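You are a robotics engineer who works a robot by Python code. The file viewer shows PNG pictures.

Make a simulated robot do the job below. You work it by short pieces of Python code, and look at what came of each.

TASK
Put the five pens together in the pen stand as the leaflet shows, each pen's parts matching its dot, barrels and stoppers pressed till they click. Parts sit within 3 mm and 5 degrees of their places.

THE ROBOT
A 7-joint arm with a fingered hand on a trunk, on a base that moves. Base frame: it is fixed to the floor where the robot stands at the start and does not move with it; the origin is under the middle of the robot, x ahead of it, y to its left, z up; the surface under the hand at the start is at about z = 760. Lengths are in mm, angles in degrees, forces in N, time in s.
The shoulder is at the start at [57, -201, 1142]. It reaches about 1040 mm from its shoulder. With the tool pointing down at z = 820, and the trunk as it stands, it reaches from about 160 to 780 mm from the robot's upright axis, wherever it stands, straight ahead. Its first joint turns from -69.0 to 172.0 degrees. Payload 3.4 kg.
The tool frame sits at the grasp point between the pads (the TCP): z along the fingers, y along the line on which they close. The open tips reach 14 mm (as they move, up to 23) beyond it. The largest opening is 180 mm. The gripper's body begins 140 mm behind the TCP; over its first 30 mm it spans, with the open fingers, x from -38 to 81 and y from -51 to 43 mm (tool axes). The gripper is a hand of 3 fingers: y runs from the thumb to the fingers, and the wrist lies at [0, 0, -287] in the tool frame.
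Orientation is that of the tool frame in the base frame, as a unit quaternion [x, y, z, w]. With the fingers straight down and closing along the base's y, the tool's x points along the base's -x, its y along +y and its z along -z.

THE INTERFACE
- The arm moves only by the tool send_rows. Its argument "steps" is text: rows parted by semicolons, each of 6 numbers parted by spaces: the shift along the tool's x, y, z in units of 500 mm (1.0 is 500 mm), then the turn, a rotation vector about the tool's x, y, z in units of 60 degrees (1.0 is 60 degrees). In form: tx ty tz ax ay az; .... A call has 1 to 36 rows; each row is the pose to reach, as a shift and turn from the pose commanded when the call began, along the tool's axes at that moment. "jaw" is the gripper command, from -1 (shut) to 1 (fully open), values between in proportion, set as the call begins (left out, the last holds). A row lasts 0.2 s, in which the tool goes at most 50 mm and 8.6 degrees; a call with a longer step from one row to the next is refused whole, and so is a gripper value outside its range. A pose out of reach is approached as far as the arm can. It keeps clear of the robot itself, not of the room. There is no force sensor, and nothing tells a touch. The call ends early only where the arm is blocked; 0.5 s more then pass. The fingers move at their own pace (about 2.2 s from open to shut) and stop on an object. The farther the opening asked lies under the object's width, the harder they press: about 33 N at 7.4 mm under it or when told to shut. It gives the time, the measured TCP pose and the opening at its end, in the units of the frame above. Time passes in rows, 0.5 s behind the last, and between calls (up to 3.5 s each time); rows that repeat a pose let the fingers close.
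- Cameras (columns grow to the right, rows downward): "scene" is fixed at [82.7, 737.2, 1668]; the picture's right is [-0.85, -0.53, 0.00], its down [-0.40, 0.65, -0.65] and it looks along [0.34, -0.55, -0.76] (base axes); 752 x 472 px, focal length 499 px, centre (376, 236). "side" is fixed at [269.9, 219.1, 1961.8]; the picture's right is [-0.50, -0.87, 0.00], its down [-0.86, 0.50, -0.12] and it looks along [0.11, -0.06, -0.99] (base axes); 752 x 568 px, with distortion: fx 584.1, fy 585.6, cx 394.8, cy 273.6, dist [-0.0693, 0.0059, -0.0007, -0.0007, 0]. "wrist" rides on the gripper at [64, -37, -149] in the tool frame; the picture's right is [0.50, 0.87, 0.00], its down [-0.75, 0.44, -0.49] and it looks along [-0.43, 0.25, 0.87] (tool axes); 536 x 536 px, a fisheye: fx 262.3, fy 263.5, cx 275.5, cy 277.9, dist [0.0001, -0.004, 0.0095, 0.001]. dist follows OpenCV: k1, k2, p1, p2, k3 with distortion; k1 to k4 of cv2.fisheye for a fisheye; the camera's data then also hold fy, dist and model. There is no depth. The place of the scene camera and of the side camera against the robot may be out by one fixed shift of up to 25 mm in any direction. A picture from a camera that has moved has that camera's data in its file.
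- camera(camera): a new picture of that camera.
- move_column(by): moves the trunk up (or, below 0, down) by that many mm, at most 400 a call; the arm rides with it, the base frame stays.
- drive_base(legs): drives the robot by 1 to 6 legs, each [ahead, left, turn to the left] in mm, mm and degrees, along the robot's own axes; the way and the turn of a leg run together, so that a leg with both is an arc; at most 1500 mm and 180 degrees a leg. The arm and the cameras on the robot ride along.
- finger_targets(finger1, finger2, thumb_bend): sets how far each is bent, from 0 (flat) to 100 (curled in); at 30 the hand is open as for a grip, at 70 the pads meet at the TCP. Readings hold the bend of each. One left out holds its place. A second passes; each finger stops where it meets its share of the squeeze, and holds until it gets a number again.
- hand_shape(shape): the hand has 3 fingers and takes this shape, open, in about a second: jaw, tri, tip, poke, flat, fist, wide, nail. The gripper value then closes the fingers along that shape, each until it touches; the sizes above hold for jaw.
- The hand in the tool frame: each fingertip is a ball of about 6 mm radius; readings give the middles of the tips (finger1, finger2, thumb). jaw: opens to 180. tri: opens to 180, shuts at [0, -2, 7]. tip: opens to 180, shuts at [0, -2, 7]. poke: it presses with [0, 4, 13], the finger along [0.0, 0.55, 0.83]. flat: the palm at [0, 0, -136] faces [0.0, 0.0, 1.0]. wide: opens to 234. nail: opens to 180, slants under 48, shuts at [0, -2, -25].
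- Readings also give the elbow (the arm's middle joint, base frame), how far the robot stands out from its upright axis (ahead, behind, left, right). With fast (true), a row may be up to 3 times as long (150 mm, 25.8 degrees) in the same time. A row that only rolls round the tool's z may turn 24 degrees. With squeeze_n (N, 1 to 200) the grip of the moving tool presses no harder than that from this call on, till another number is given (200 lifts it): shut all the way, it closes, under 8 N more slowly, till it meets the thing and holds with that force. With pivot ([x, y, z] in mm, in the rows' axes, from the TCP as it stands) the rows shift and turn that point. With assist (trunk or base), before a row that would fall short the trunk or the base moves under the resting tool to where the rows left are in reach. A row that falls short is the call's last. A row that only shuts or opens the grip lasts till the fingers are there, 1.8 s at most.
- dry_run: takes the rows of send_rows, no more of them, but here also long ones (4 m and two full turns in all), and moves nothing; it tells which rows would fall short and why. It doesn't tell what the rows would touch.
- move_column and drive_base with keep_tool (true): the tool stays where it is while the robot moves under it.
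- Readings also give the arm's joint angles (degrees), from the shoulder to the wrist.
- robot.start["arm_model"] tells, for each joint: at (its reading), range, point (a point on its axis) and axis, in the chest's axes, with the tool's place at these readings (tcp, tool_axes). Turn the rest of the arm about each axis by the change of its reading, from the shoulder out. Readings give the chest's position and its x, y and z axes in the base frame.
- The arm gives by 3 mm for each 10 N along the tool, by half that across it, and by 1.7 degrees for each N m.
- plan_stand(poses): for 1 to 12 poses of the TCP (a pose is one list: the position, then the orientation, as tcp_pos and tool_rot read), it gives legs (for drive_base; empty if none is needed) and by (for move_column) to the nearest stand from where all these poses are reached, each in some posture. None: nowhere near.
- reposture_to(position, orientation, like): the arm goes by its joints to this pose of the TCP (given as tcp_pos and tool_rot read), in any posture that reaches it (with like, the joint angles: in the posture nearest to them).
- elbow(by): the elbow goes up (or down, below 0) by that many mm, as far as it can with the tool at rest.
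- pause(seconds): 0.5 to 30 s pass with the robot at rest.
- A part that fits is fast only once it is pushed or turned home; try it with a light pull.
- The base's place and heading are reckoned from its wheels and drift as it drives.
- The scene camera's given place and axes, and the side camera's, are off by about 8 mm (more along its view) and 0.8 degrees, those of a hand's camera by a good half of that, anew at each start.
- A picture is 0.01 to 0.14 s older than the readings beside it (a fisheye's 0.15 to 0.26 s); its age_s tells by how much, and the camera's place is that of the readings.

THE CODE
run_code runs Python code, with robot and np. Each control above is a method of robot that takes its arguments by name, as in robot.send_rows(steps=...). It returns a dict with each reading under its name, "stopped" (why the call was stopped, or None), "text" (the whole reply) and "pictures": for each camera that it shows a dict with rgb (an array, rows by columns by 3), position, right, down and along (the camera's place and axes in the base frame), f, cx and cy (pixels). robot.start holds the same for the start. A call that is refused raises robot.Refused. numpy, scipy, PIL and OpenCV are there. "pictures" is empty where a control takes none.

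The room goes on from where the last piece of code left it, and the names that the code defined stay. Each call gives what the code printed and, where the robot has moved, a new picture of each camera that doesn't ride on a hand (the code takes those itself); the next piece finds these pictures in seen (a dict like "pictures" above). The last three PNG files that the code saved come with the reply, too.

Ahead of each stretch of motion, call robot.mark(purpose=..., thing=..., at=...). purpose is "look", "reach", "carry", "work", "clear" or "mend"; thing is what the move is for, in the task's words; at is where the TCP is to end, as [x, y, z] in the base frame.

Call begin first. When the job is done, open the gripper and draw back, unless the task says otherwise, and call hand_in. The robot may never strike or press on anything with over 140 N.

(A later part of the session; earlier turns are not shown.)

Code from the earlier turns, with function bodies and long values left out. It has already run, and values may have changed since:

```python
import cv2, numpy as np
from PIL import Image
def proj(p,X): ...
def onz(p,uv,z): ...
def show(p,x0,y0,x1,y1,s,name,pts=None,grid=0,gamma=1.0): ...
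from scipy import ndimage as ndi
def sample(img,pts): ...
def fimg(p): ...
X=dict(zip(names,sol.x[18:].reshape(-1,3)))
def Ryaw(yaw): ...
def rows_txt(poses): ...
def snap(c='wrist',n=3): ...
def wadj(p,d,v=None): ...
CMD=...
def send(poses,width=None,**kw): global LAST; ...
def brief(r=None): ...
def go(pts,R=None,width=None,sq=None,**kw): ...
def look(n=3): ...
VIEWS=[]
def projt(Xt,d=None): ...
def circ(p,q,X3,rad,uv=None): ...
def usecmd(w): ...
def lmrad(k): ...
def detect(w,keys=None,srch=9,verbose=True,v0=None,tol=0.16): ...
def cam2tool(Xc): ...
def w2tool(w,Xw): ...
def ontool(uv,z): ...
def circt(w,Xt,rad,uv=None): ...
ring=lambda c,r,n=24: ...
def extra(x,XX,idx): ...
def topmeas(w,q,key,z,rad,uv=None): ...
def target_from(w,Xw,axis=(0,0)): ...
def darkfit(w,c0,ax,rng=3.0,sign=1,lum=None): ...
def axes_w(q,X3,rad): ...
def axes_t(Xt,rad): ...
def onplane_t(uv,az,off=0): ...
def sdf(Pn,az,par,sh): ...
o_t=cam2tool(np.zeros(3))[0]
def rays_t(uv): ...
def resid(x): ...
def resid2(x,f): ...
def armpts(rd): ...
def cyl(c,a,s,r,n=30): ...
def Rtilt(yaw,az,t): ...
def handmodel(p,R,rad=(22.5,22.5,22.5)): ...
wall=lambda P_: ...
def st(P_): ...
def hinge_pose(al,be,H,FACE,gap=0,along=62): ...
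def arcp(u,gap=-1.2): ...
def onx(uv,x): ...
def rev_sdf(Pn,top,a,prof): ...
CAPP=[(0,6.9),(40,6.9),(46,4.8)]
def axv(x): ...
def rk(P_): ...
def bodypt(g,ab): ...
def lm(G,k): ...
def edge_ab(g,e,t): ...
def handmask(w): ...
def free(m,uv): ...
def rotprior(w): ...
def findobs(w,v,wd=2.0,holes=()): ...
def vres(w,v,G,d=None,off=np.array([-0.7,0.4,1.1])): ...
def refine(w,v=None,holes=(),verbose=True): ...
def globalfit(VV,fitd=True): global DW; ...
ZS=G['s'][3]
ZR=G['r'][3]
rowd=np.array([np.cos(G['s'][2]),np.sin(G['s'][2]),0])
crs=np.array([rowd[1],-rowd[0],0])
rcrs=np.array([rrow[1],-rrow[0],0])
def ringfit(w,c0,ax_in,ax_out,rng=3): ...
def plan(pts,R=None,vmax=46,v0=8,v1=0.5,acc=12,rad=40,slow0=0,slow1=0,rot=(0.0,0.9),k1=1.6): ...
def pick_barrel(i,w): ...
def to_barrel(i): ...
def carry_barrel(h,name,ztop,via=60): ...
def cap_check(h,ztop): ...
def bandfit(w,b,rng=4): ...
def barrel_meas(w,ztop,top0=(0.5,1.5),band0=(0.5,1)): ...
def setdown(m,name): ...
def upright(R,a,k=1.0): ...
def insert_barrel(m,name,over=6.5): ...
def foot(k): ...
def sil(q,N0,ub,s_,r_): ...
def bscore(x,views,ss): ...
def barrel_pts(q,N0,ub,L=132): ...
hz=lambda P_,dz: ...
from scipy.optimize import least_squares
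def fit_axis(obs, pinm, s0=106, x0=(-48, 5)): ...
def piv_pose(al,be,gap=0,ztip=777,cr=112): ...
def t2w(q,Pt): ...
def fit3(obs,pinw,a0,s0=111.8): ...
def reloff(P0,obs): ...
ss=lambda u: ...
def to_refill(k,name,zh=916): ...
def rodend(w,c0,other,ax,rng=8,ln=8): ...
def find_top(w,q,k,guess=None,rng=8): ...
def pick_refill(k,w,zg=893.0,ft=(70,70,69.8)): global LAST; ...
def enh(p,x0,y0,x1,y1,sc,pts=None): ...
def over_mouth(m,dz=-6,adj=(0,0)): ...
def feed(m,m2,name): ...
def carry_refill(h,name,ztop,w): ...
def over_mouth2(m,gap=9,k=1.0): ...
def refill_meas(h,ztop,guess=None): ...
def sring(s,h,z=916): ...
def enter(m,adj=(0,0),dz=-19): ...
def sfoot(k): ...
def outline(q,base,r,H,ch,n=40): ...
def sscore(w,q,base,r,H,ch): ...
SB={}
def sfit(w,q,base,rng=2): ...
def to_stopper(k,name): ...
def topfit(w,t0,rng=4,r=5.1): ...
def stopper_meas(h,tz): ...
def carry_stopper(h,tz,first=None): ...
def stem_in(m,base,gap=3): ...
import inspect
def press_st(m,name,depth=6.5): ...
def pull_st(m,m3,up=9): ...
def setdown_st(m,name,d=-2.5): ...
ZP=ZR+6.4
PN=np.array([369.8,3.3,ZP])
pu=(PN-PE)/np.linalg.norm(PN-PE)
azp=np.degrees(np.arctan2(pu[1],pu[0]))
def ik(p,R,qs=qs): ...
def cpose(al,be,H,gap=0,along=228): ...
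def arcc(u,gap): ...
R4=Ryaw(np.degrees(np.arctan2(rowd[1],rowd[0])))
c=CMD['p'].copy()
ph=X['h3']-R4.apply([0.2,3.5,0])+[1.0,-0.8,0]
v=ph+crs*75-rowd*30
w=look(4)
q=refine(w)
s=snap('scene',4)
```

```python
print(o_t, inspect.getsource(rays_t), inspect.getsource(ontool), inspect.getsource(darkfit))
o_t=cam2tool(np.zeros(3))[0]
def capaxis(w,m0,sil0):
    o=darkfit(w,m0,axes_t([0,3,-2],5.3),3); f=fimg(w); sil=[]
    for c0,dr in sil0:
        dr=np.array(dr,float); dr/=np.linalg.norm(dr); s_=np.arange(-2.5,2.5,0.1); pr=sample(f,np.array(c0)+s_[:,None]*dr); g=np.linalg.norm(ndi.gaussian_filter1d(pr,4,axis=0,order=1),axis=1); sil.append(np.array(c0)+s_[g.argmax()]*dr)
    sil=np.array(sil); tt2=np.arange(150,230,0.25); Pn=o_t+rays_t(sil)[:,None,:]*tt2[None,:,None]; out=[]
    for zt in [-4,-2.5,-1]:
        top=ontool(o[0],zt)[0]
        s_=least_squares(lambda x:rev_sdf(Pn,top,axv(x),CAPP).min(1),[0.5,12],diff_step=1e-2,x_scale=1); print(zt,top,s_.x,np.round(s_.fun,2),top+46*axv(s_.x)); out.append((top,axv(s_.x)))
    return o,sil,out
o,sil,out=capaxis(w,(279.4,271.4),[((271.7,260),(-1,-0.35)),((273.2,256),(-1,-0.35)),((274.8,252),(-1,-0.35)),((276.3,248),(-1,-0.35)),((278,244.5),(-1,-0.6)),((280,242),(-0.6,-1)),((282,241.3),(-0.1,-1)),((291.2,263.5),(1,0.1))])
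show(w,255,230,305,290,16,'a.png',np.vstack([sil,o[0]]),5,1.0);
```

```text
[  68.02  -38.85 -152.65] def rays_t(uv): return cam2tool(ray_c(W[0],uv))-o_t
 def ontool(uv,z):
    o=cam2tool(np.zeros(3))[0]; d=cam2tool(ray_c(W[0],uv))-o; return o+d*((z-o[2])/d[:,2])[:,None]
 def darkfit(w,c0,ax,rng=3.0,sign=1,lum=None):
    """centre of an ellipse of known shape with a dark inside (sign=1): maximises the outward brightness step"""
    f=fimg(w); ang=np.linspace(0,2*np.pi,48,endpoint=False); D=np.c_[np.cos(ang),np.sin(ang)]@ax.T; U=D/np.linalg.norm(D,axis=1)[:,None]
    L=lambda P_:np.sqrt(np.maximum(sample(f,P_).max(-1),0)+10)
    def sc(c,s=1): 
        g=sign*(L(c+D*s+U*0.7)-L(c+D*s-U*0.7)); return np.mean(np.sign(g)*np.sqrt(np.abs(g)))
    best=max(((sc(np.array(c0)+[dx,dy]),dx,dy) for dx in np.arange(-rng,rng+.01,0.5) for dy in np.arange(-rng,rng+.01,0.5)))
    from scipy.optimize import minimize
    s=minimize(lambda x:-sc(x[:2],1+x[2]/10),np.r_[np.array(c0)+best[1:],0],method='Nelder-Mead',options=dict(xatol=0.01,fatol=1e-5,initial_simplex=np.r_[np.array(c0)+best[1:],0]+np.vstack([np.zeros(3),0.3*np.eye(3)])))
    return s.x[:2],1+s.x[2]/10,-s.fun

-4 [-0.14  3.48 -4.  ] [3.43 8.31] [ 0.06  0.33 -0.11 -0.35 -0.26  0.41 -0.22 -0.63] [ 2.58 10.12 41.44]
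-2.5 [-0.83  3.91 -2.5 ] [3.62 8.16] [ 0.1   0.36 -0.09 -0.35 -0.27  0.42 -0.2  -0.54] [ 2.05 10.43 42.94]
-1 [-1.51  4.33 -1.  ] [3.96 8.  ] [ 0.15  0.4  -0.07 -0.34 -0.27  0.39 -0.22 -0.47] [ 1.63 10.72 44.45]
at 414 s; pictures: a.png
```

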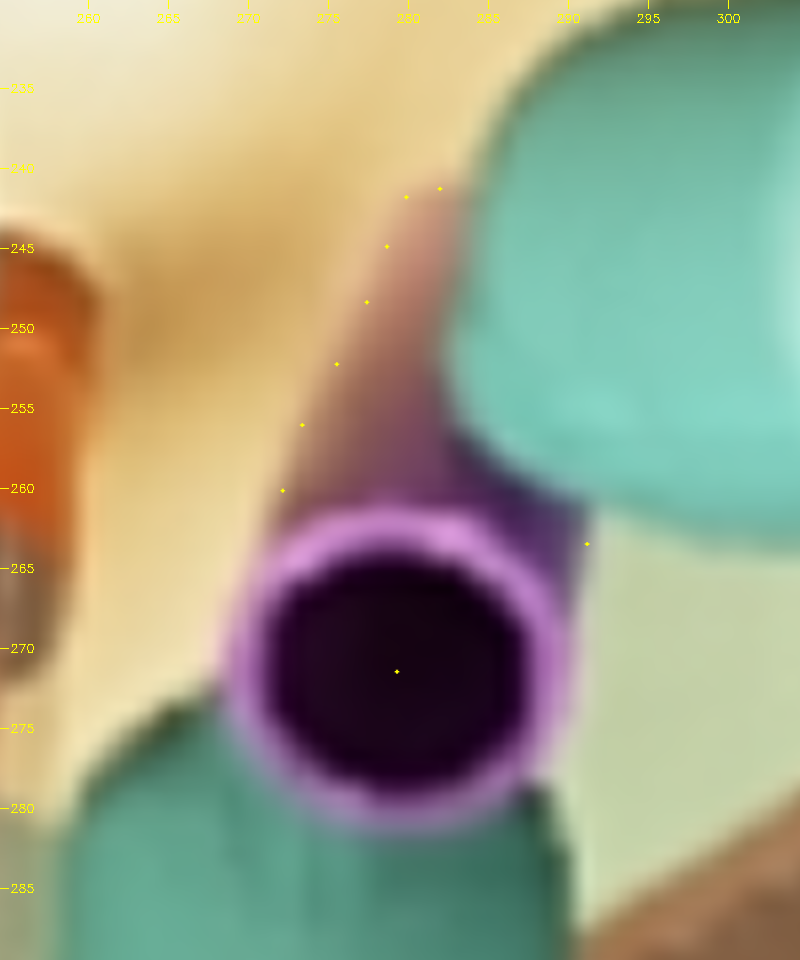

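```python
ca=axv([2.3,7.6]); ctop=np.array([-0.6,3.8,-3.0]); cb=ctop+46*ca
R=CMD['R']; Rn=upright(R,ca); holec=CMD['p']+R.apply(w2tool(w,X['h3'])[0]); pn=holec+[0,0,6]-Rn.apply(cb); print(pn,cb)
go([np.r_[pn[:2],895],pn],R=Rn,rad=12,vmax=15,v0=4,acc=3,rot=(0,0.45))
w=look(4); usecmd(w); q=refine(w)
ht=w2tool(w,X['h3'])[0]; print(ht,'tip-hole in base',CMD['R'].apply(cb-ht))
s=snap('scene',6)
Image.fromarray(np.hstack([show(w,255,215,315,295,11,None,np.vstack([proj(q,ring(X['h3'],7.3)),projt(cb)]),10,0.9),show(s,345,280,405,360,11,None,None,10)])).save('a.png')
Image.fromarray(w['rgb']).resize((1072,1072),Image.BICUBIC).save('b.png')
```

```text
[348.26 343.44 843.8 ] [ 1.23  9.88 42.56]
t 416.7 cmd [348.26 343.44 843.8 ] tcp-cmd [-3.96 -0.94  2.1 ] rot [-0.09  0.08  0.13] w 16.7 tips [[12.5, 6.8, 7.1], [-11.7, 6.0, 8.3], [-0.2, -23.9, 8.7]] q [122.4, 2.7, -112.9, 111.4, -79.5, 58.0, 75.1]
t 416.7 v [-1.48  0.74  3.06 -0.1   0.02  0.24] sd [0.59 0.41 0.15] lines [('s', 0, 13), ('s', 1, 8), ('s', 2, 20), ('s', 3, 27)] ['d1', 'd2'] med 0.21
[ 0.79 11.18 50.81] tip-hole in base [ 0.54 -0.59  8.32]
at 417 s; pictures: scene, side, a.png, b.png
```

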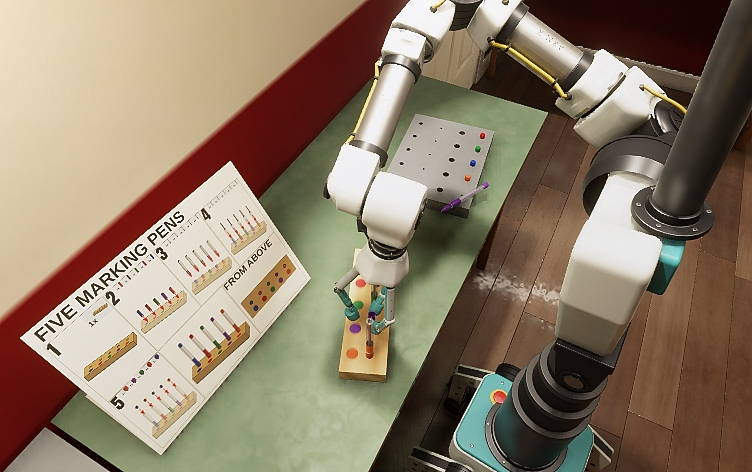

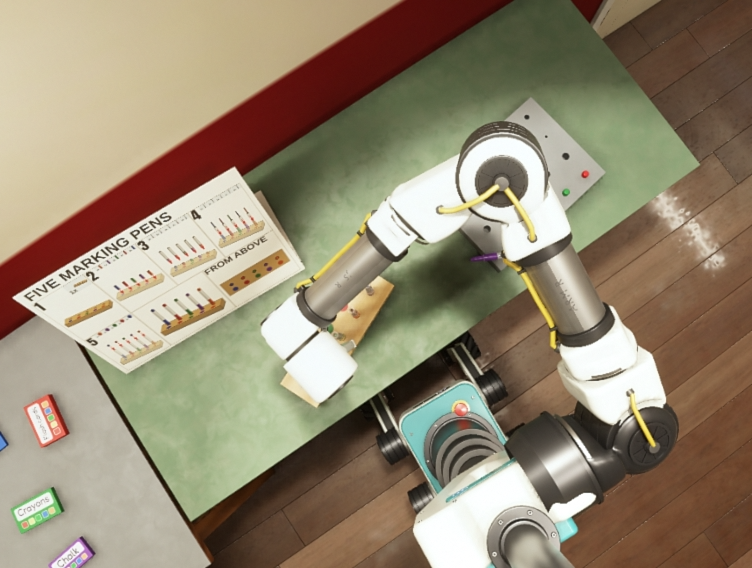

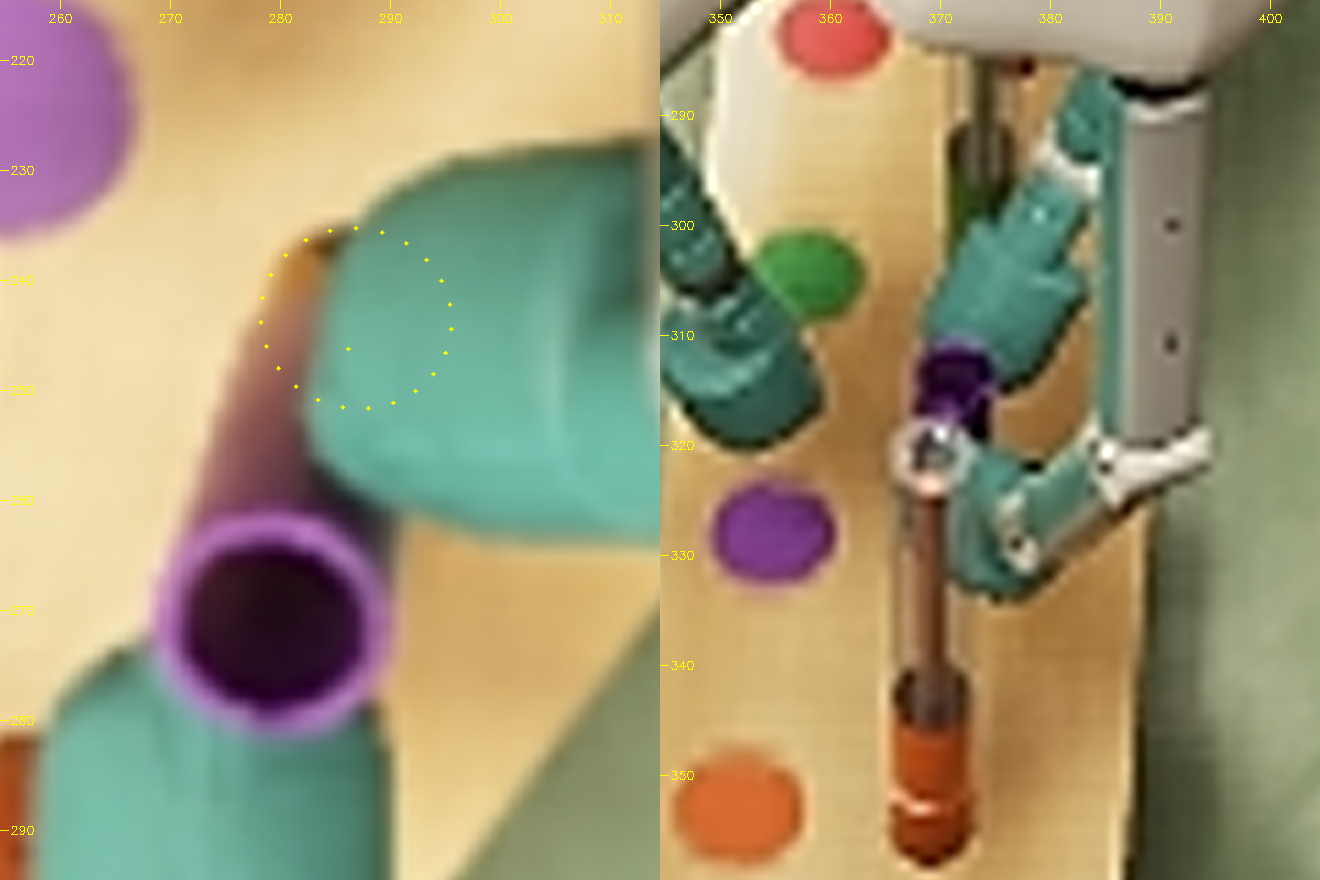

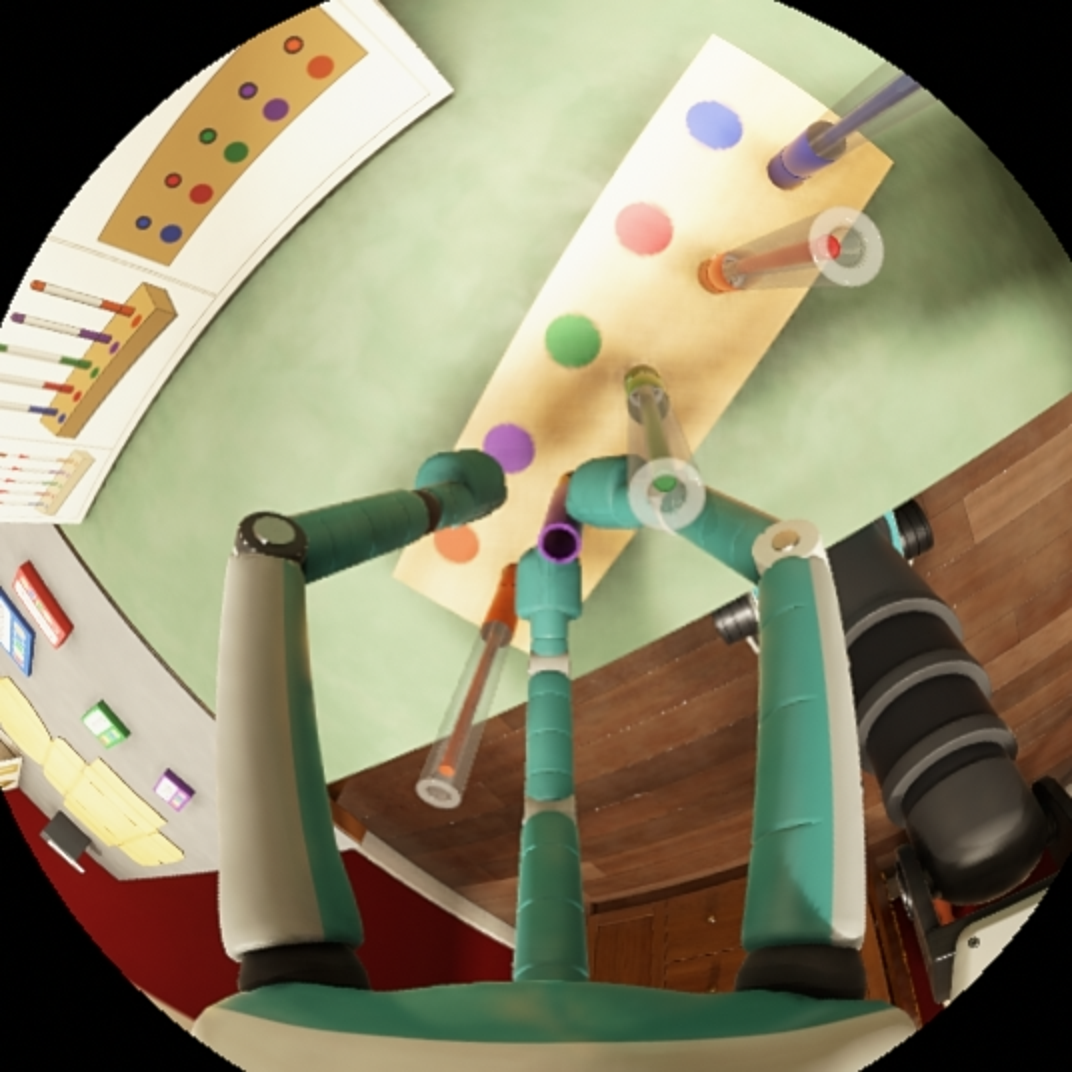

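```python
p=CMD['p']+[-0.5,0.5,-25]
go([p],vmax=6,v0=3,acc=2)
w=look(3); usecmd(w); q=refine(w); o=darkfit(w,(279.4,271.4),axes_t([0,3,-2],5.3),5); print(o)
mt=ontool(o[0],-3)[0]; print('mouth world',t2w(q,mt),t2w(q,mt)-X['h3'])
s=snap('scene',4)
Image.fromarray(np.hstack([show(w,245,215,325,305,10,None,proj(q,ring(X['h3'],7.3)),10,0.9),show(s,345,280,405,370,10,None,None,10)])).save('a.png')
```

```text
t 418.3 cmd [347.76 343.94 818.8 ] tcp-cmd [-3.26 -1.54  1.4 ] rot [-0.09  0.07  0.23] w 16.7 tips [[12.5, 6.8, 7.1], [-11.7, 6.0, 8.3], [-0.2, -23.9, 8.7]] q [120.3, 1.2, -114.8, 110.9, -82.4, 56.3, 76.8]
t 418.3 v [-0.73  0.97  0.92 -0.08  0.06  0.19] sd [0.47 0.33 0.13] lines [('s', 0, 6), ('s', 1, 8), ('s', 2, 19), ('s', 3, 28)] ['d1', 'd2', 'd4'] med 0.23
(array([278.32, 270.85]), np.float64(1.046143230300378), np.float64(1.6747671063741167))
mouth world [343.55 343.32 822.29] [ 1.54  0.65 27.33]
at 418 s; pictures: scene, side, a.png
```

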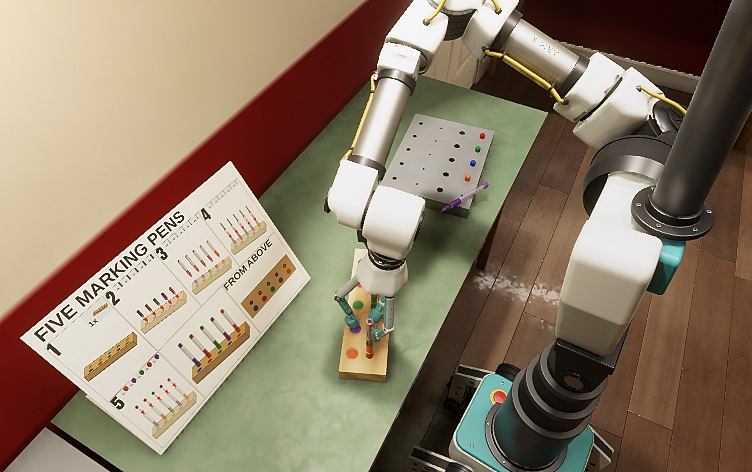

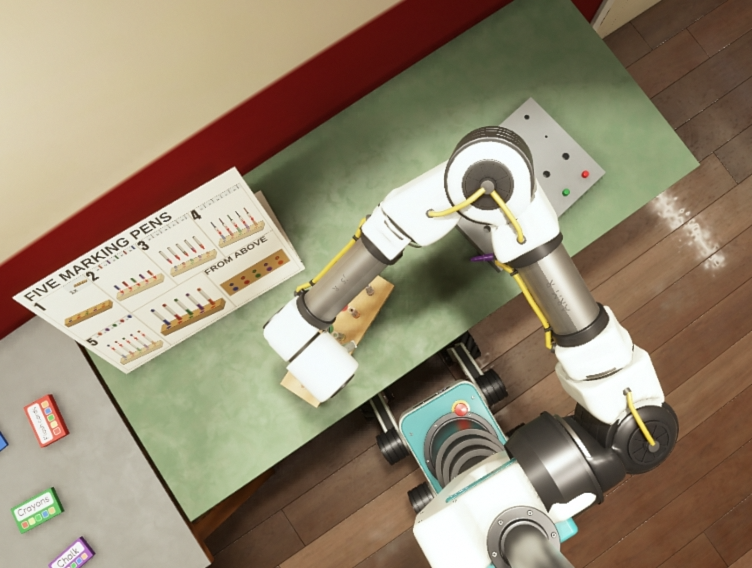

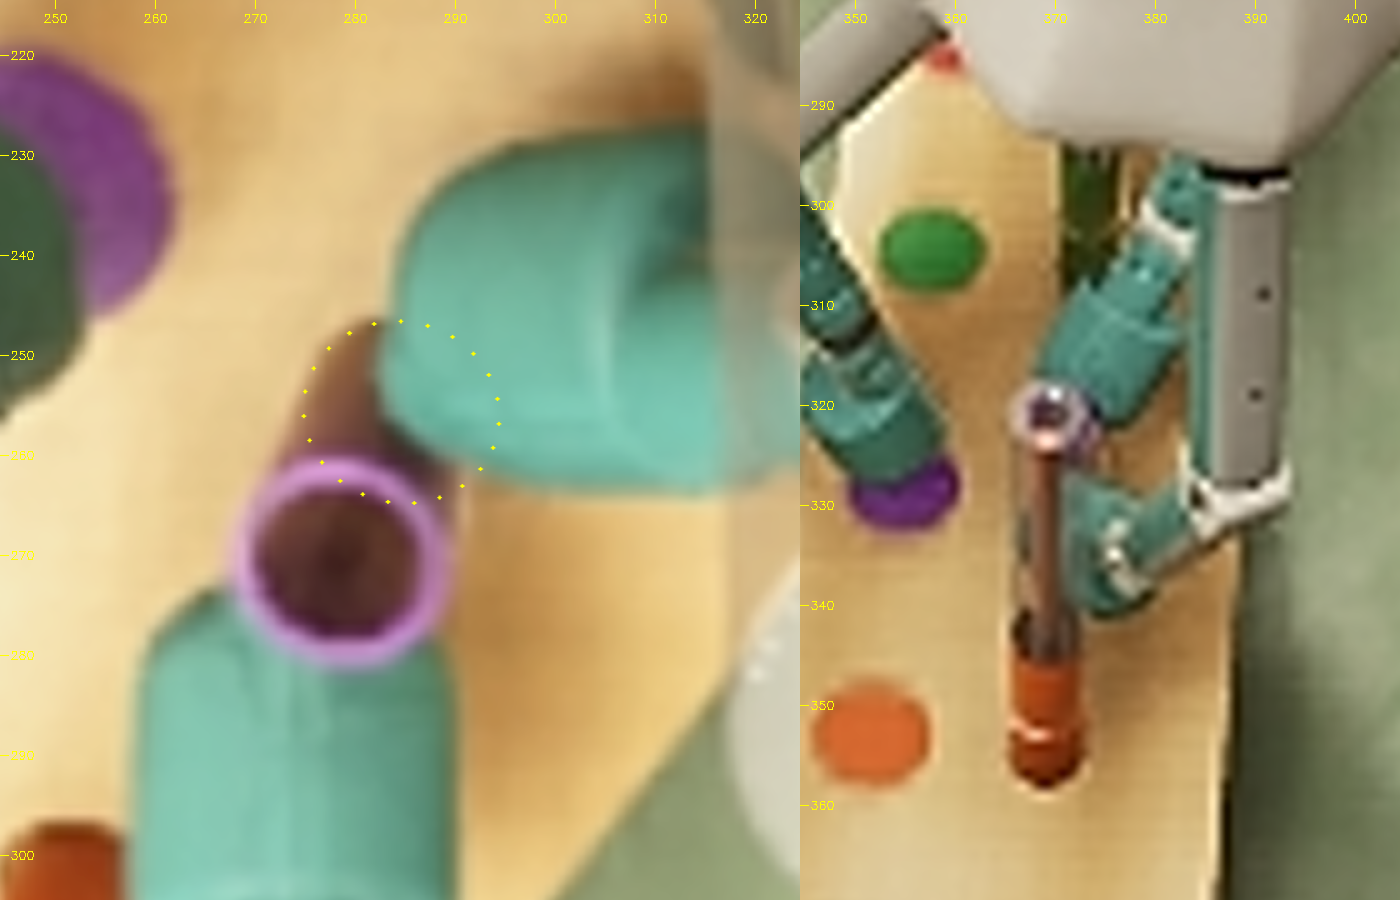

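```python
c=CMD['p'].copy()
robot.mark(purpose='clear',thing='purple cap',at=[c[0],c[1],960])
send([(c+[-0.4,-0.2,-1.5],CMD['R']),(c+[-0.6,-0.3,-2.5],CMD['R']),(c+[-0.6,-0.3,-2.5],CMD['R'])],width=31); brief()
w=look(3); usecmd(w); q=refine(w); o=darkfit(w,proj(q,X['h3']+[0,0,20])[0],axes_w(q,X['h3']+[0,0,20],5.3),5); print(o,onz(q,o[0],ZS+20)-X['h3'])
show(w,235,215,325,305,10,'a.png',proj(q,ring(X['h3']+[0,0,20],5.3)),10,0.9);
```

```text
t 419.5 cmd [347.16 343.64 816.3 ] tcp-cmd [-3.26 -1.34  1.8 ] rot [0.01 0.02 0.13] w 29.4 tips [[18.4, 9.6, 8.1], [-18.9, 11.2, 8.1], [0.5, -23.3, 9.0]] q [120.1, 1.3, -115.0, 111.0, -82.7, 56.1, 77.0]
t 419.5 v [-0.82  0.29  0.19 -0.05  0.02  0.22] sd [0.49 0.32 0.17] lines [('s', 1, 10), ('s', 2, 19), ('s', 3, 27)] ['d1', 'd2', 'd4'] med 0.21
(array([280.12, 268.36]), np.float64(0.9906378504206373), np.float64(1.4515545374906258)) [[ 0.42 -0.8  20.  ]]
at 420 s; pictures: scene, side, a.png
```

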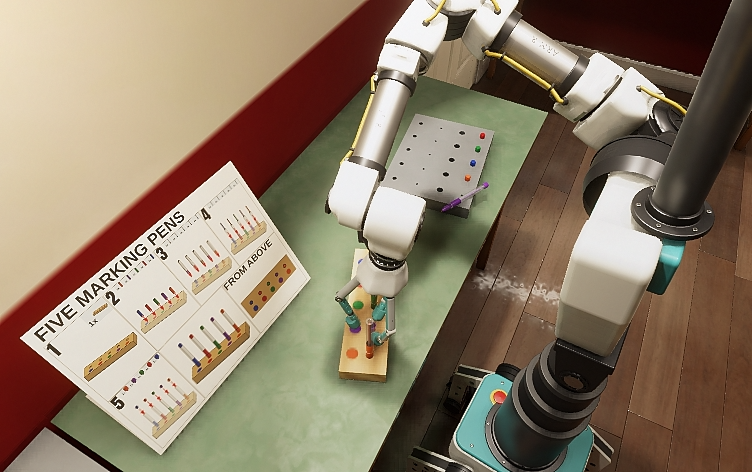

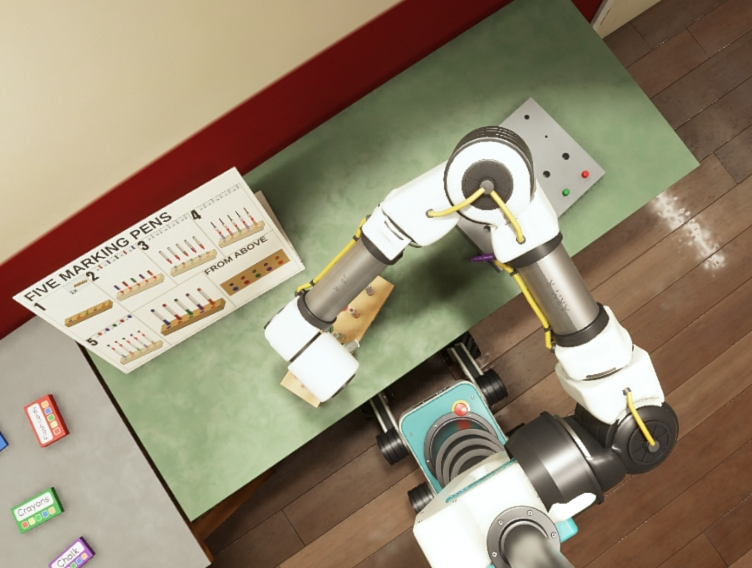

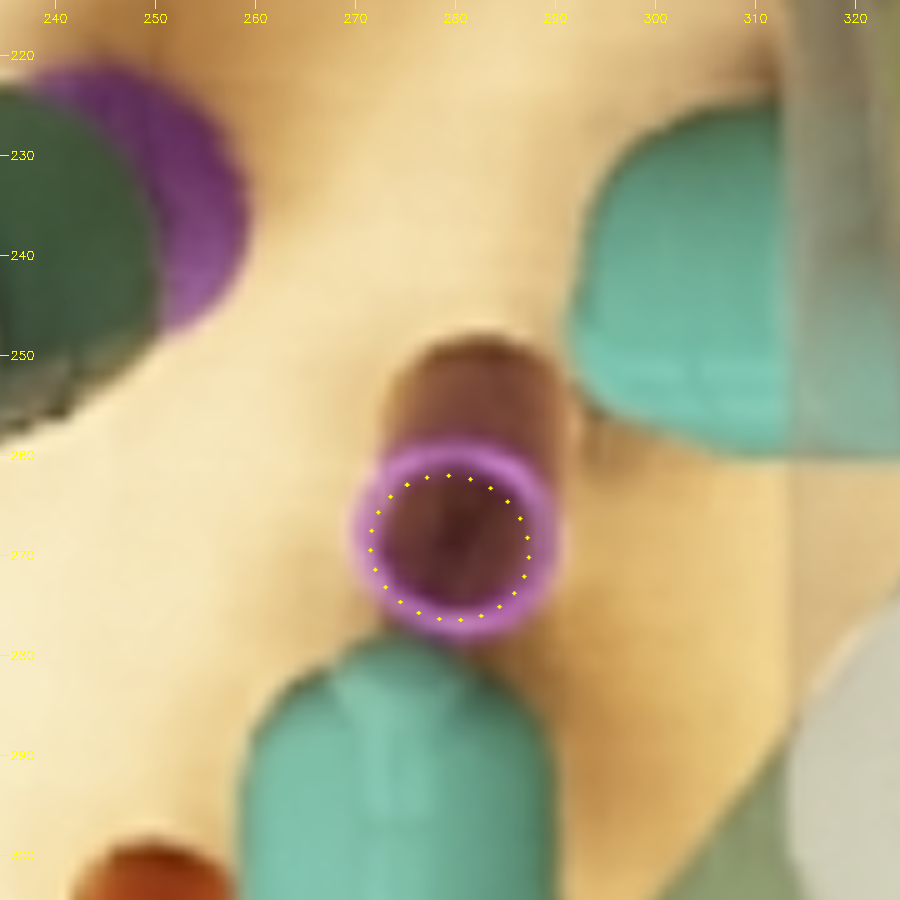

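```python
def handpts(rs=(21,21,21)):
    out={}
    for nm,az,r_ in zip(['f1','f2','th'],[30,150,270],rs):
        e=np.array([np.cos(np.radians(az)),np.sin(np.radians(az)),0]); t_=np.array([-e[1],e[0],0]); z=np.array([0,0,1.]); ax=e*0.5-z*0.866; nr=e*0.866+z*0.5
        c0=e*(r_+4)+z*10; an=np.linspace(0,2*np.pi,16,endpoint=False); P_=[]
        for l,rad in ((0,10),(10,10),(20,10),(30,6),(40,7),(60,7),(80,7),(95,9)):
            P_+= [c0+ax*l+rad*(np.cos(a)*nr+np.sin(a)*t_) for a in an]
        out[nm]=np.array(P_)
    return out
def rackd(Pw):
    u=rk(Pw); d=np.c_[np.maximum(-37.8-u[:,0],u[:,0]-262),np.maximum(-80.1-u[:,1],u[:,1]-140.3),Pw[:,2]-ZR]
    return np.where((d>0).any(1),np.linalg.norm(np.maximum(d,0),axis=1),d.max(1))
# pen from the close hand-camera view at the cap
wv=[v for v in VIEWS if abs(v['rd']['t']-387.0)<0.05][0]; qv=wadj(wv,DW,wv['v'])
print(onz(qv,[(309.3,194.3),(306.6,153),(303.7,110),(291.2,2)],ZP),PN,PN-pu*54,PN-pu*134)
LEAN=62; Rp=Rtilt(azp+180-270,azp+180,LEAN); S0=126
ctr=PN-pu*S0+[0,0,-0.8]; pg=ctr-Rp.apply([0,0,7.5])
for rs in ((21,21,21),(11.5,11.5,12)):
    for k,v in handpts(rs).items():
        Pw=pg+Rp.apply(v); print(rs[0],k,'table',round(Pw[:,2].min()-758,1),'rack',round(rackd(Pw).min(),1),'orange stopper',round(np.linalg.norm(Pw-(SB[3]+[0,0,8]),axis=1).min()-7,1))
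c=CMD['p'].copy(); pre=pg-pu*30+[1.2,-0.8,0]; print(pg,pre)
P=plan([[c[0],c[1],990],[400,60,965],pre-pu*22+[0,0,75],pre-pu*8+[0,0,4]],Rp,rad=[40,120,55],vmax=40,acc=8,v0=6,rot=(0.24,0.9)); print(len(P))
print([np.round(p_).astype(int).tolist() for p_,_ in P])
r=robot.dry_run(steps=rows_txt(P[::2][:34]+[P[-1],(pg,Rp)])); print(r['text'])
```

```text
[[ 368.95    3.14  799.48]
 [ 359.29  -21.71  799.48]
 [ 349.05  -47.02  799.48]
 [ 322.01 -117.35  799.48]] [369.8    3.3  799.48] [350.24 -47.03 799.48] [ 321.26 -121.6   799.48]
21 f1 table 42.9 rack 26.6 orange stopper 49.5
21 f2 table 42.9 rack 7.8 orange stopper 5.4
21 th table 5.1 rack 8.8 orange stopper 35.3
11.5 f1 table 38.7 rack 19.6 orange stopper 40.9
11.5 f2 table 38.7 rack 3.6 orange stopper 10.4
11.5 th table 13.1 rack 6.4 orange stopper 30.6
[ 321.76 -120.31  802.2 ] [ 312.09 -149.08  802.2 ]
42
[[347, 344, 821], [347, 344, 828], [347, 344, 838], [347, 344, 851], [347, 344, 866], [347, 344, 883], [347, 344, 903], [347, 344, 926], [347, 344, 949], [348, 340, 971], [351, 323, 985], [355, 301, 986], [359, 279, 984], [363, 257, 982], [368, 234, 980], [372, 212, 978], [376, 190, 976], [380, 168, 974], [383, 145, 972], [385, 123, 969], [385, 100, 965], [385, 78, 961], [383, 56, 956], [380, 34, 950], [375, 13, 944], [369, -8, 938], [362, -29, 931], [355, -49, 923], [346, -69, 916], [338, -88, 908], [330, -108, 901], [322, -128, 893], [314, -145, 882], [310, -156, 867], [308, -161, 851], [307, -161, 837], [308, -160, 825], [308, -158, 817], [309, -157, 811], [309, -157, 808], [309, -157, 807], [309, -157, 806]]
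every row is in reach
fingertips at the last pose, as now bent (base frame): [[307.0, -104.0, 810.0], [343.0, -117.0, 810.0], [319.0, -125.0, 780.0]]
at 420 s; pictures: scene, side
```

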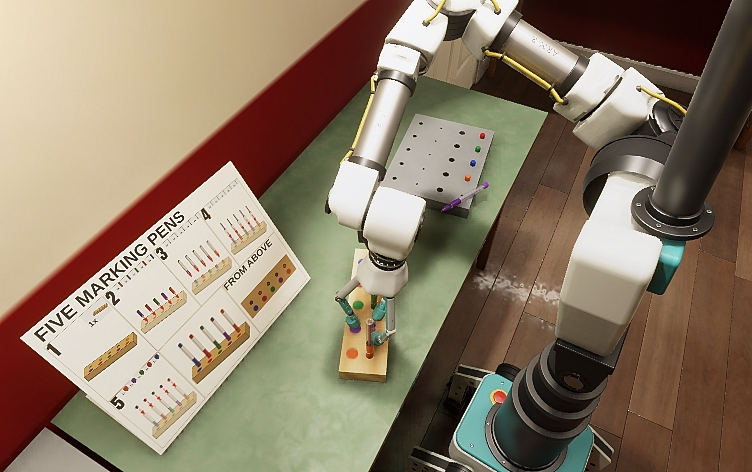

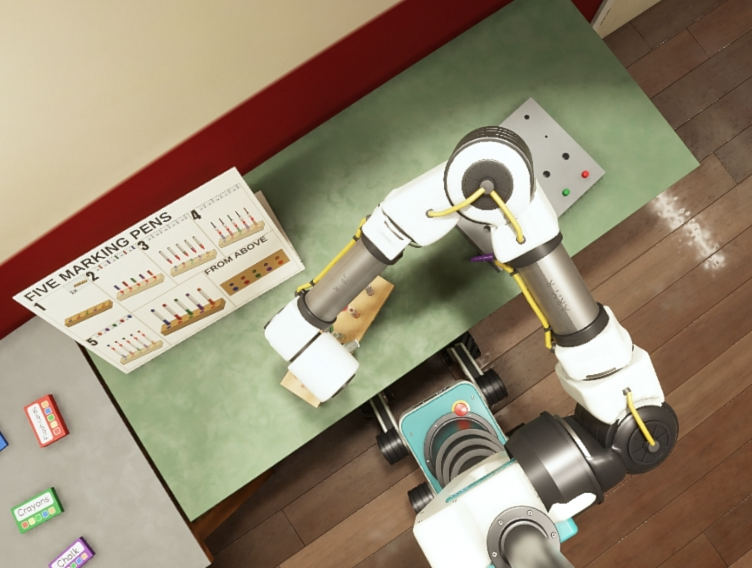

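```python
PN=np.array([369.0,3.1,ZP]); S0=127
ctr=PN-pu*S0+[0,0,-0.8]; pg=ctr-Rp.apply([0,0,7.5]); pre=pg-pu*30+[1.2,-0.8,0]
c=CMD['p'].copy()
P=plan([[c[0],c[1],990],[400,60,965],pre-pu*22+[0,0,75],pre-pu*4+[0,0,5]],Rp,rad=[40,120,55],vmax=40,acc=14,v0=10,rot=(0.23,0.92)); print(len(P),[round(p_[2]) for p_,_ in P[:12]])
print(max(np.degrees((P[i+1][1]*P[i][1].inv()).magnitude()) for i in range(len(P)-1)))
robot.mark(purpose='mend',thing='purple barrel with its refill and stopper',at=pg.tolist())
send(P); brief()
w=look(4); usecmd(w); q=refine(w)
print('ctr',w2tool(w,ctr))
Image.fromarray(w['rgb']).resize((1072,1072),Image.BICUBIC).save('b.png')
show(w,215,190,395,340,6,'a.png',barrel_pts(q,PN,-pu,143.1),10);
```

```text
40 [824, 836, 852, 873, 895, 917, 939, 961, 980, 987, 985, 983]
7.882358539252194
t 428.4 cmd [ 309.48 -153.94  807.2 ] tcp-cmd [-1.38 -1.16  1.7 ] rot [ 0.04 -0.03  0.26] w 29.3 tips [[18.4, 9.6, 8.1], [-18.9, 11.2, 8.1], [-0.6, -21.7, 7.8]] q [114.2, 120.8, -137.3, 106.2, -39.5, 64.9, 70.3]
t 428.4 v [-1.06  2.33  1.36 -0.01 -0.24  0.22] sd [1.34 1.03 0.68] lines [] ['rh2'] med 0.16
ctr [[-0.97  9.03 39.16]]
at 428 s; pictures: scene, side, b.png, a.png
```

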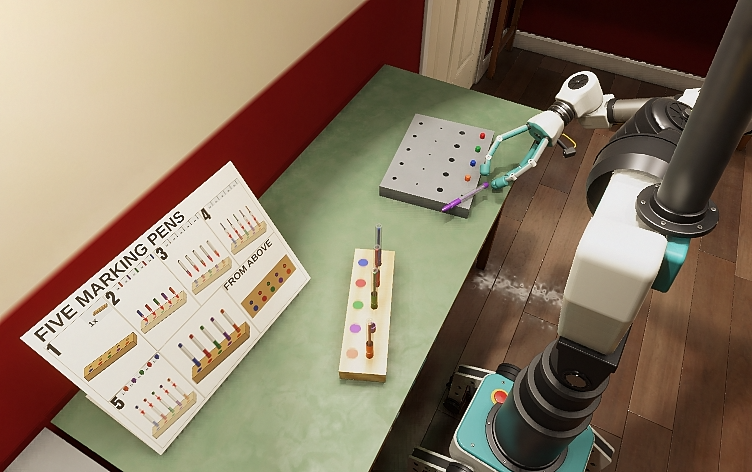

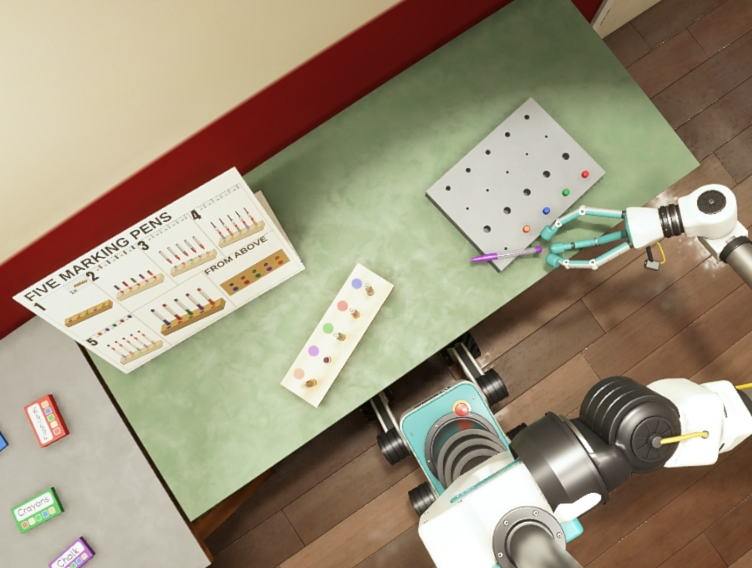

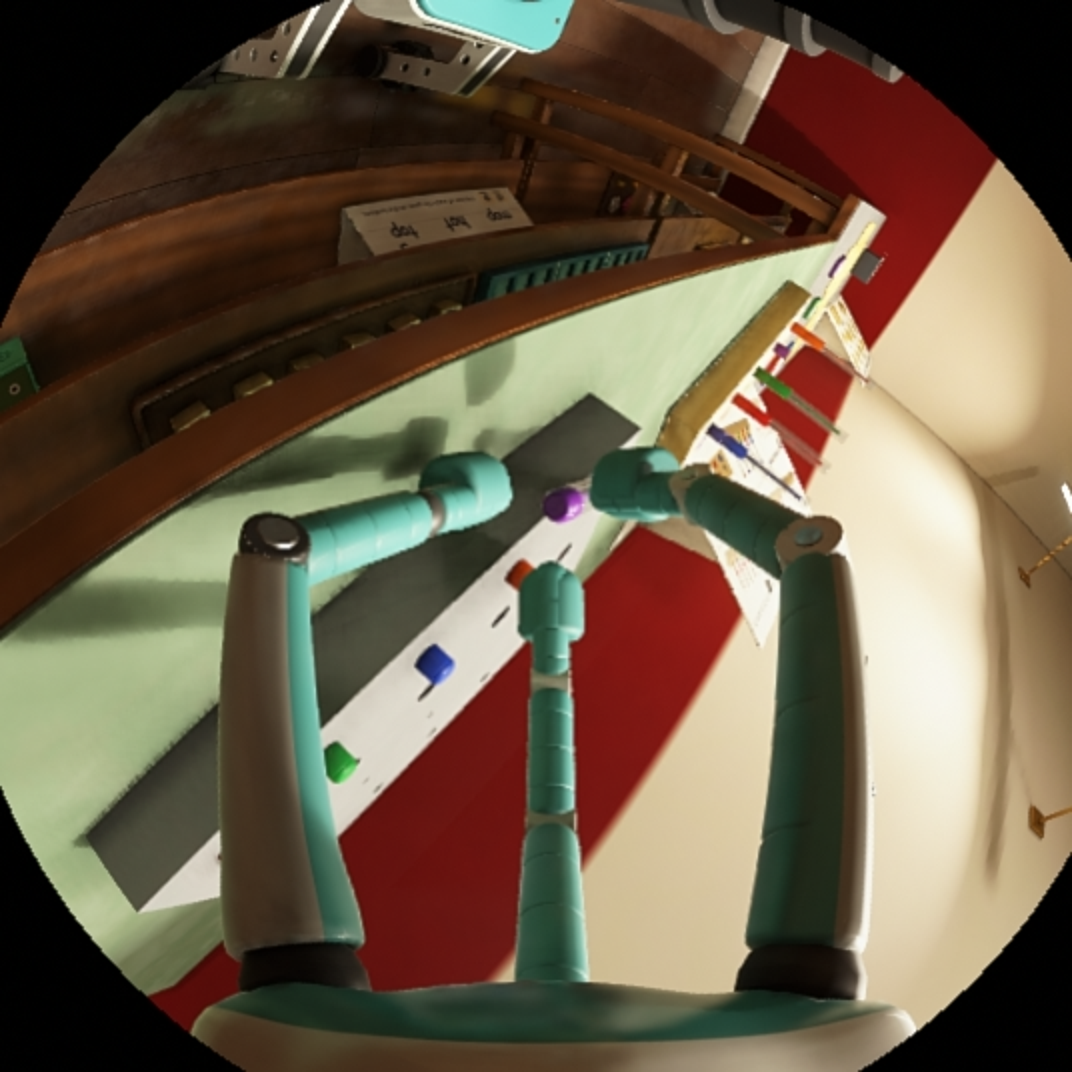

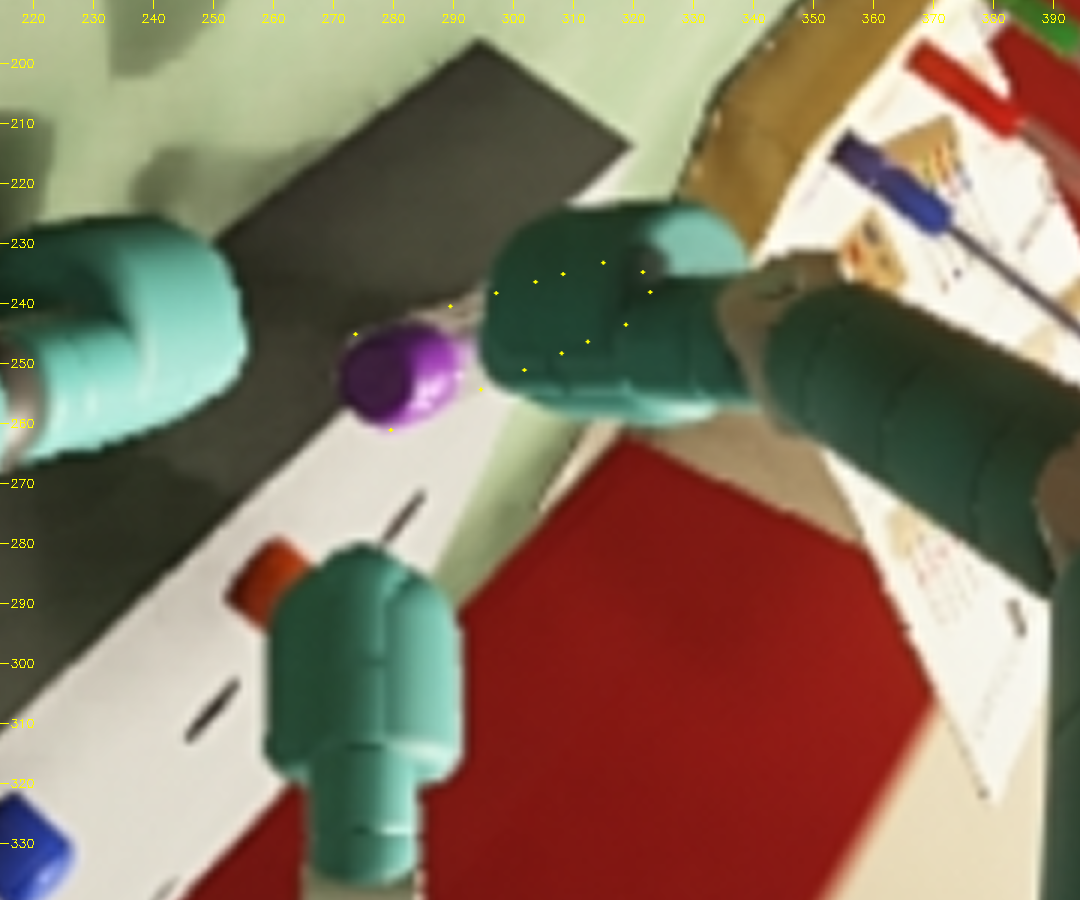

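```python
c=CMD['p'].copy(); t=w2tool(w,ctr)[0]; e=c+Rp.apply(t-[0,0,7.5]); print(e,pg)
go([e-pu*22,e],rad=6,vmax=8,acc=3,v0=4,sq=7)
w=look(4); usecmd(w); q=refine(w); print('ctr',w2tool(w,ctr))
sd=snap('side',4); s=snap('scene',4)
Image.fromarray(np.hstack([show(w,225,210,335,310,7,None,barrel_pts(q,PN,-pu,143.1),10),show(sd,505,215,575,285,10,None,None,10)])).save('a.png')
show(s,450,150,520,210,12,'b.png',None,10);
```

```text
[ 322.05 -124.28  800.3 ] [ 320.6  -121.45  802.2 ]
t 429.9 cmd [ 322.05 -124.28  800.3 ] tcp-cmd [-1.85 -1.12  2.3 ] rot [ 0.04 -0.03  0.26] w 29.3 tips [[18.4, 9.6, 8.1], [-18.9, 11.2, 8.1], [-0.6, -21.7, 7.8]] q [115.5, 119.0, -140.8, 109.4, -40.0, 59.5, 71.5]
t 429.9 v [-0.42 -0.45  0.28 -0.07 -0.17  0.19] sd [1.23 0.95 0.69] lines [] ['rh3'] med 0.22
ctr [[1.74 2.41 9.01]]
at 430 s; pictures: scene, side, a.png, b.png
```

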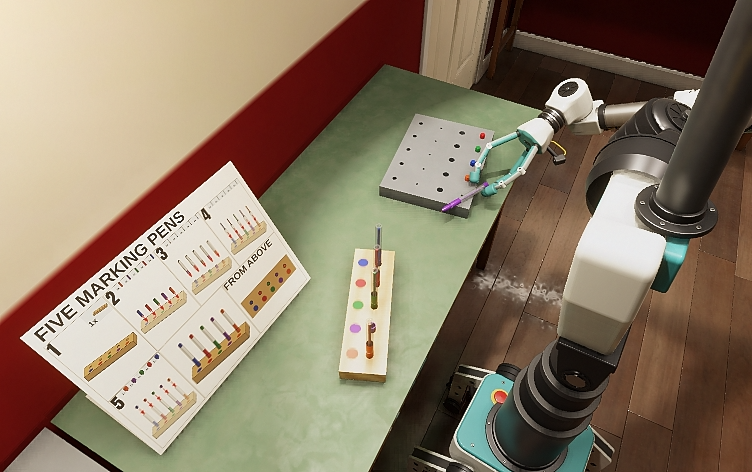

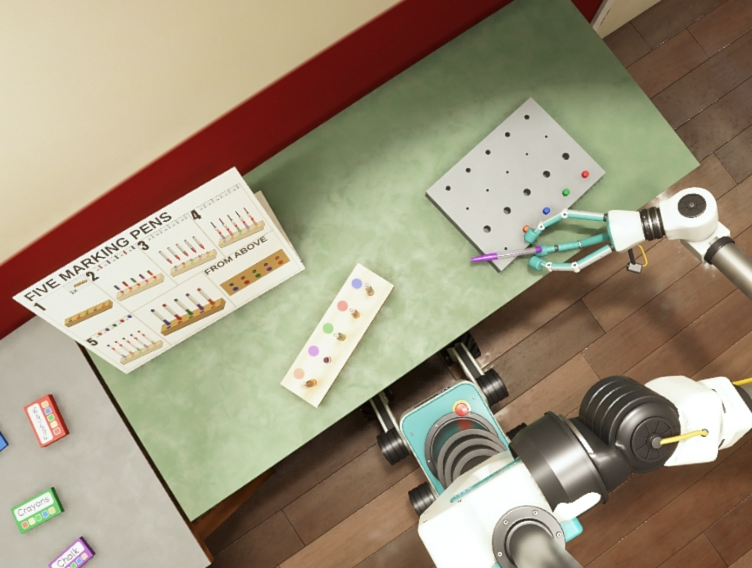

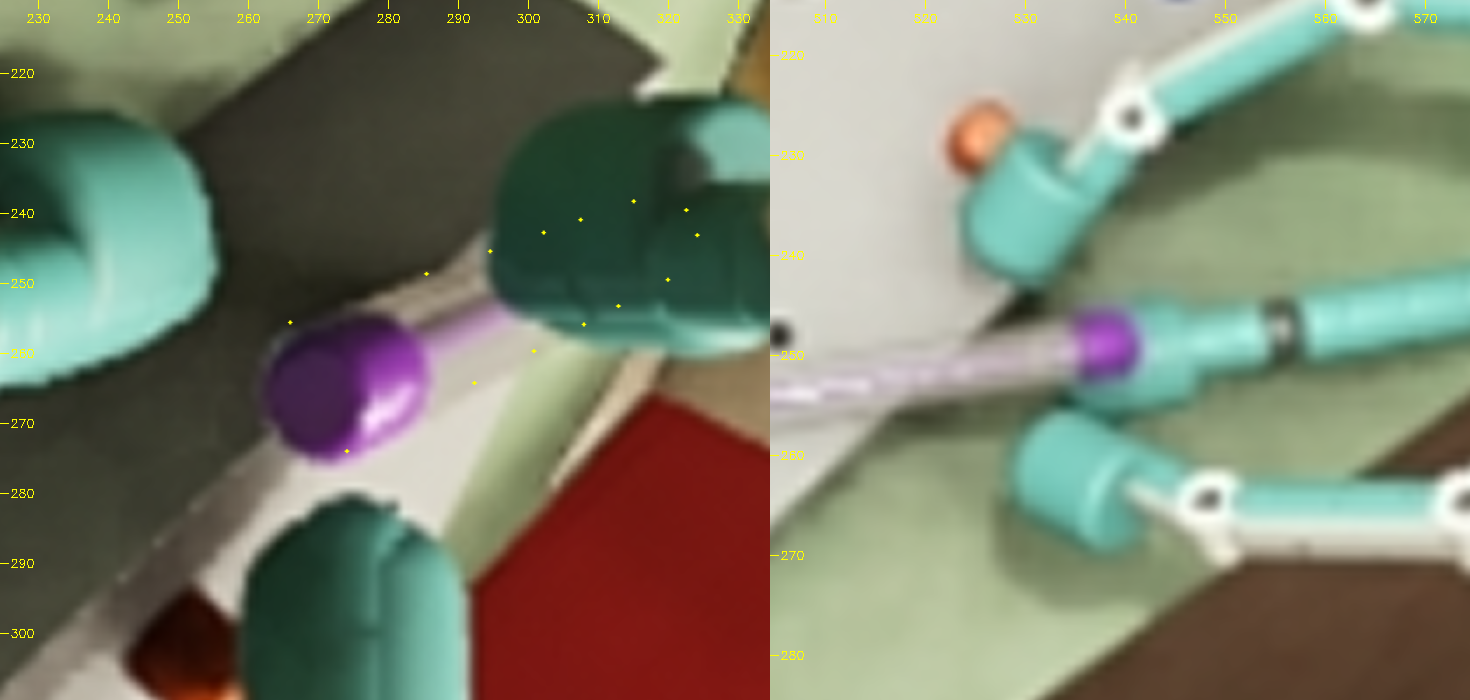

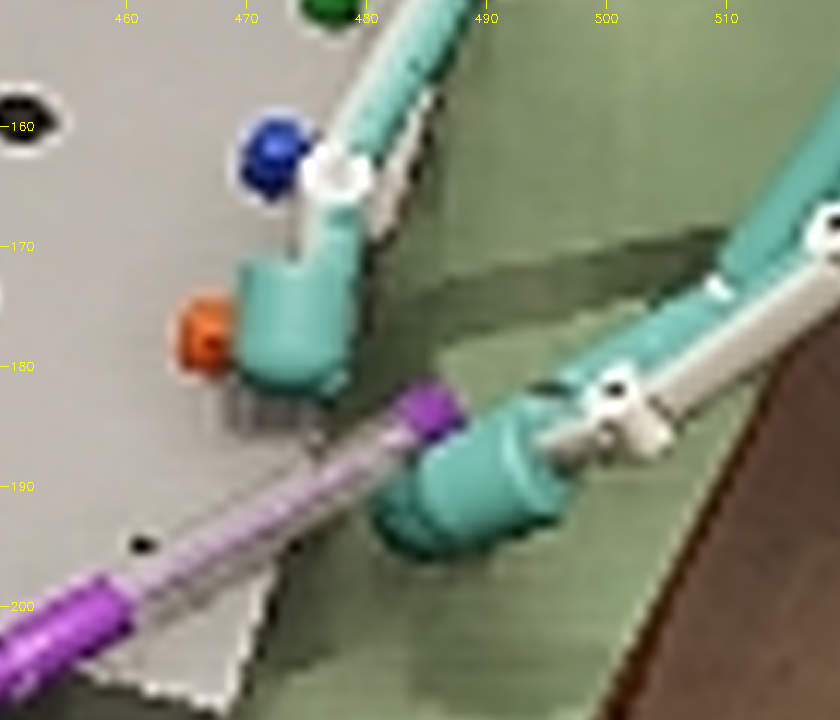

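```python
pa=Rp.inv().apply(pu); print(pa)
for x0 in (-0.7,0,0.7,1.5):
    tp_=onx([[269.3,265.5]],x0)[0]; print(x0,tp_,'axis at z 7.5',tp_+pa*(7.5-tp_[2])/pa[2],'refill line',onx([[286,259],[297,253.6]],x0))
print('nominal top',w2tool(w,PN-pu*143.1))
```

```text
[-0.    0.47  0.88]
-0.7 [-0.7  -3.65 -1.57] axis at z 7.5 [-0.7   1.17  7.5 ] refill line [[-0.7   9.99 22.35]
 [-0.7  21.61 44.86]]
0 [ 0.   -4.01 -3.12] axis at z 7.5 [-0.    1.64  7.5 ] refill line [[ 0.    9.49 20.56]
 [ 0.   20.99 42.84]]
0.7 [ 0.7  -4.37 -4.67] axis at z 7.5 [0.7 2.1 7.5] refill line [[ 0.7   8.99 18.77]
 [ 0.7  20.37 40.82]]
1.5 [ 1.5  -4.78 -6.43] axis at z 7.5 [1.5  2.63 7.5 ] refill line [[ 1.5   8.42 16.73]
 [ 1.5  19.67 38.51]]
nominal top [[ 1.79 -4.44 -5.58]]
at 430 s; pictures: none, as the robot has not moved
```

```python
LAST=robot.finger_targets(finger1=70,finger2=70,thumb_bend=69.2); brief(); print(LAST['bend'])
w=look(4); usecmd(w); q=refine(w)
sd=snap('side',4); s=snap('scene',4)
Image.fromarray(np.hstack([show(w,225,210,335,310,7,None,None,10),show(sd,460,215,575,285,10,None,None,10)])).save('a.png')
show(s,430,150,520,220,11,'b.png',None,10);
```

```text
t 431.4 cmd [ 322.05 -124.28  800.3 ] tcp-cmd [-1.95 -1.12  2.3 ] rot [ 0.04 -0.03  0.26] w 5.5 tips [[11.7, 7.6, 8.9], [-9.9, 5.7, 9.2], [-0.2, -9.6, 8.3]] q [115.5, 119.0, -140.8, 109.4, -39.9, 59.5, 71.5]
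[67.0, 68.0, 69.0]
t 431.4 v [-2.91 -0.32  0.72 -0.08 -0.17  0.24] sd [0.88 0.61 0.61] lines [] ['rh2', 'rh3'] med 0.36
at 431 s; pictures: scene, side, a.png, b.png
```

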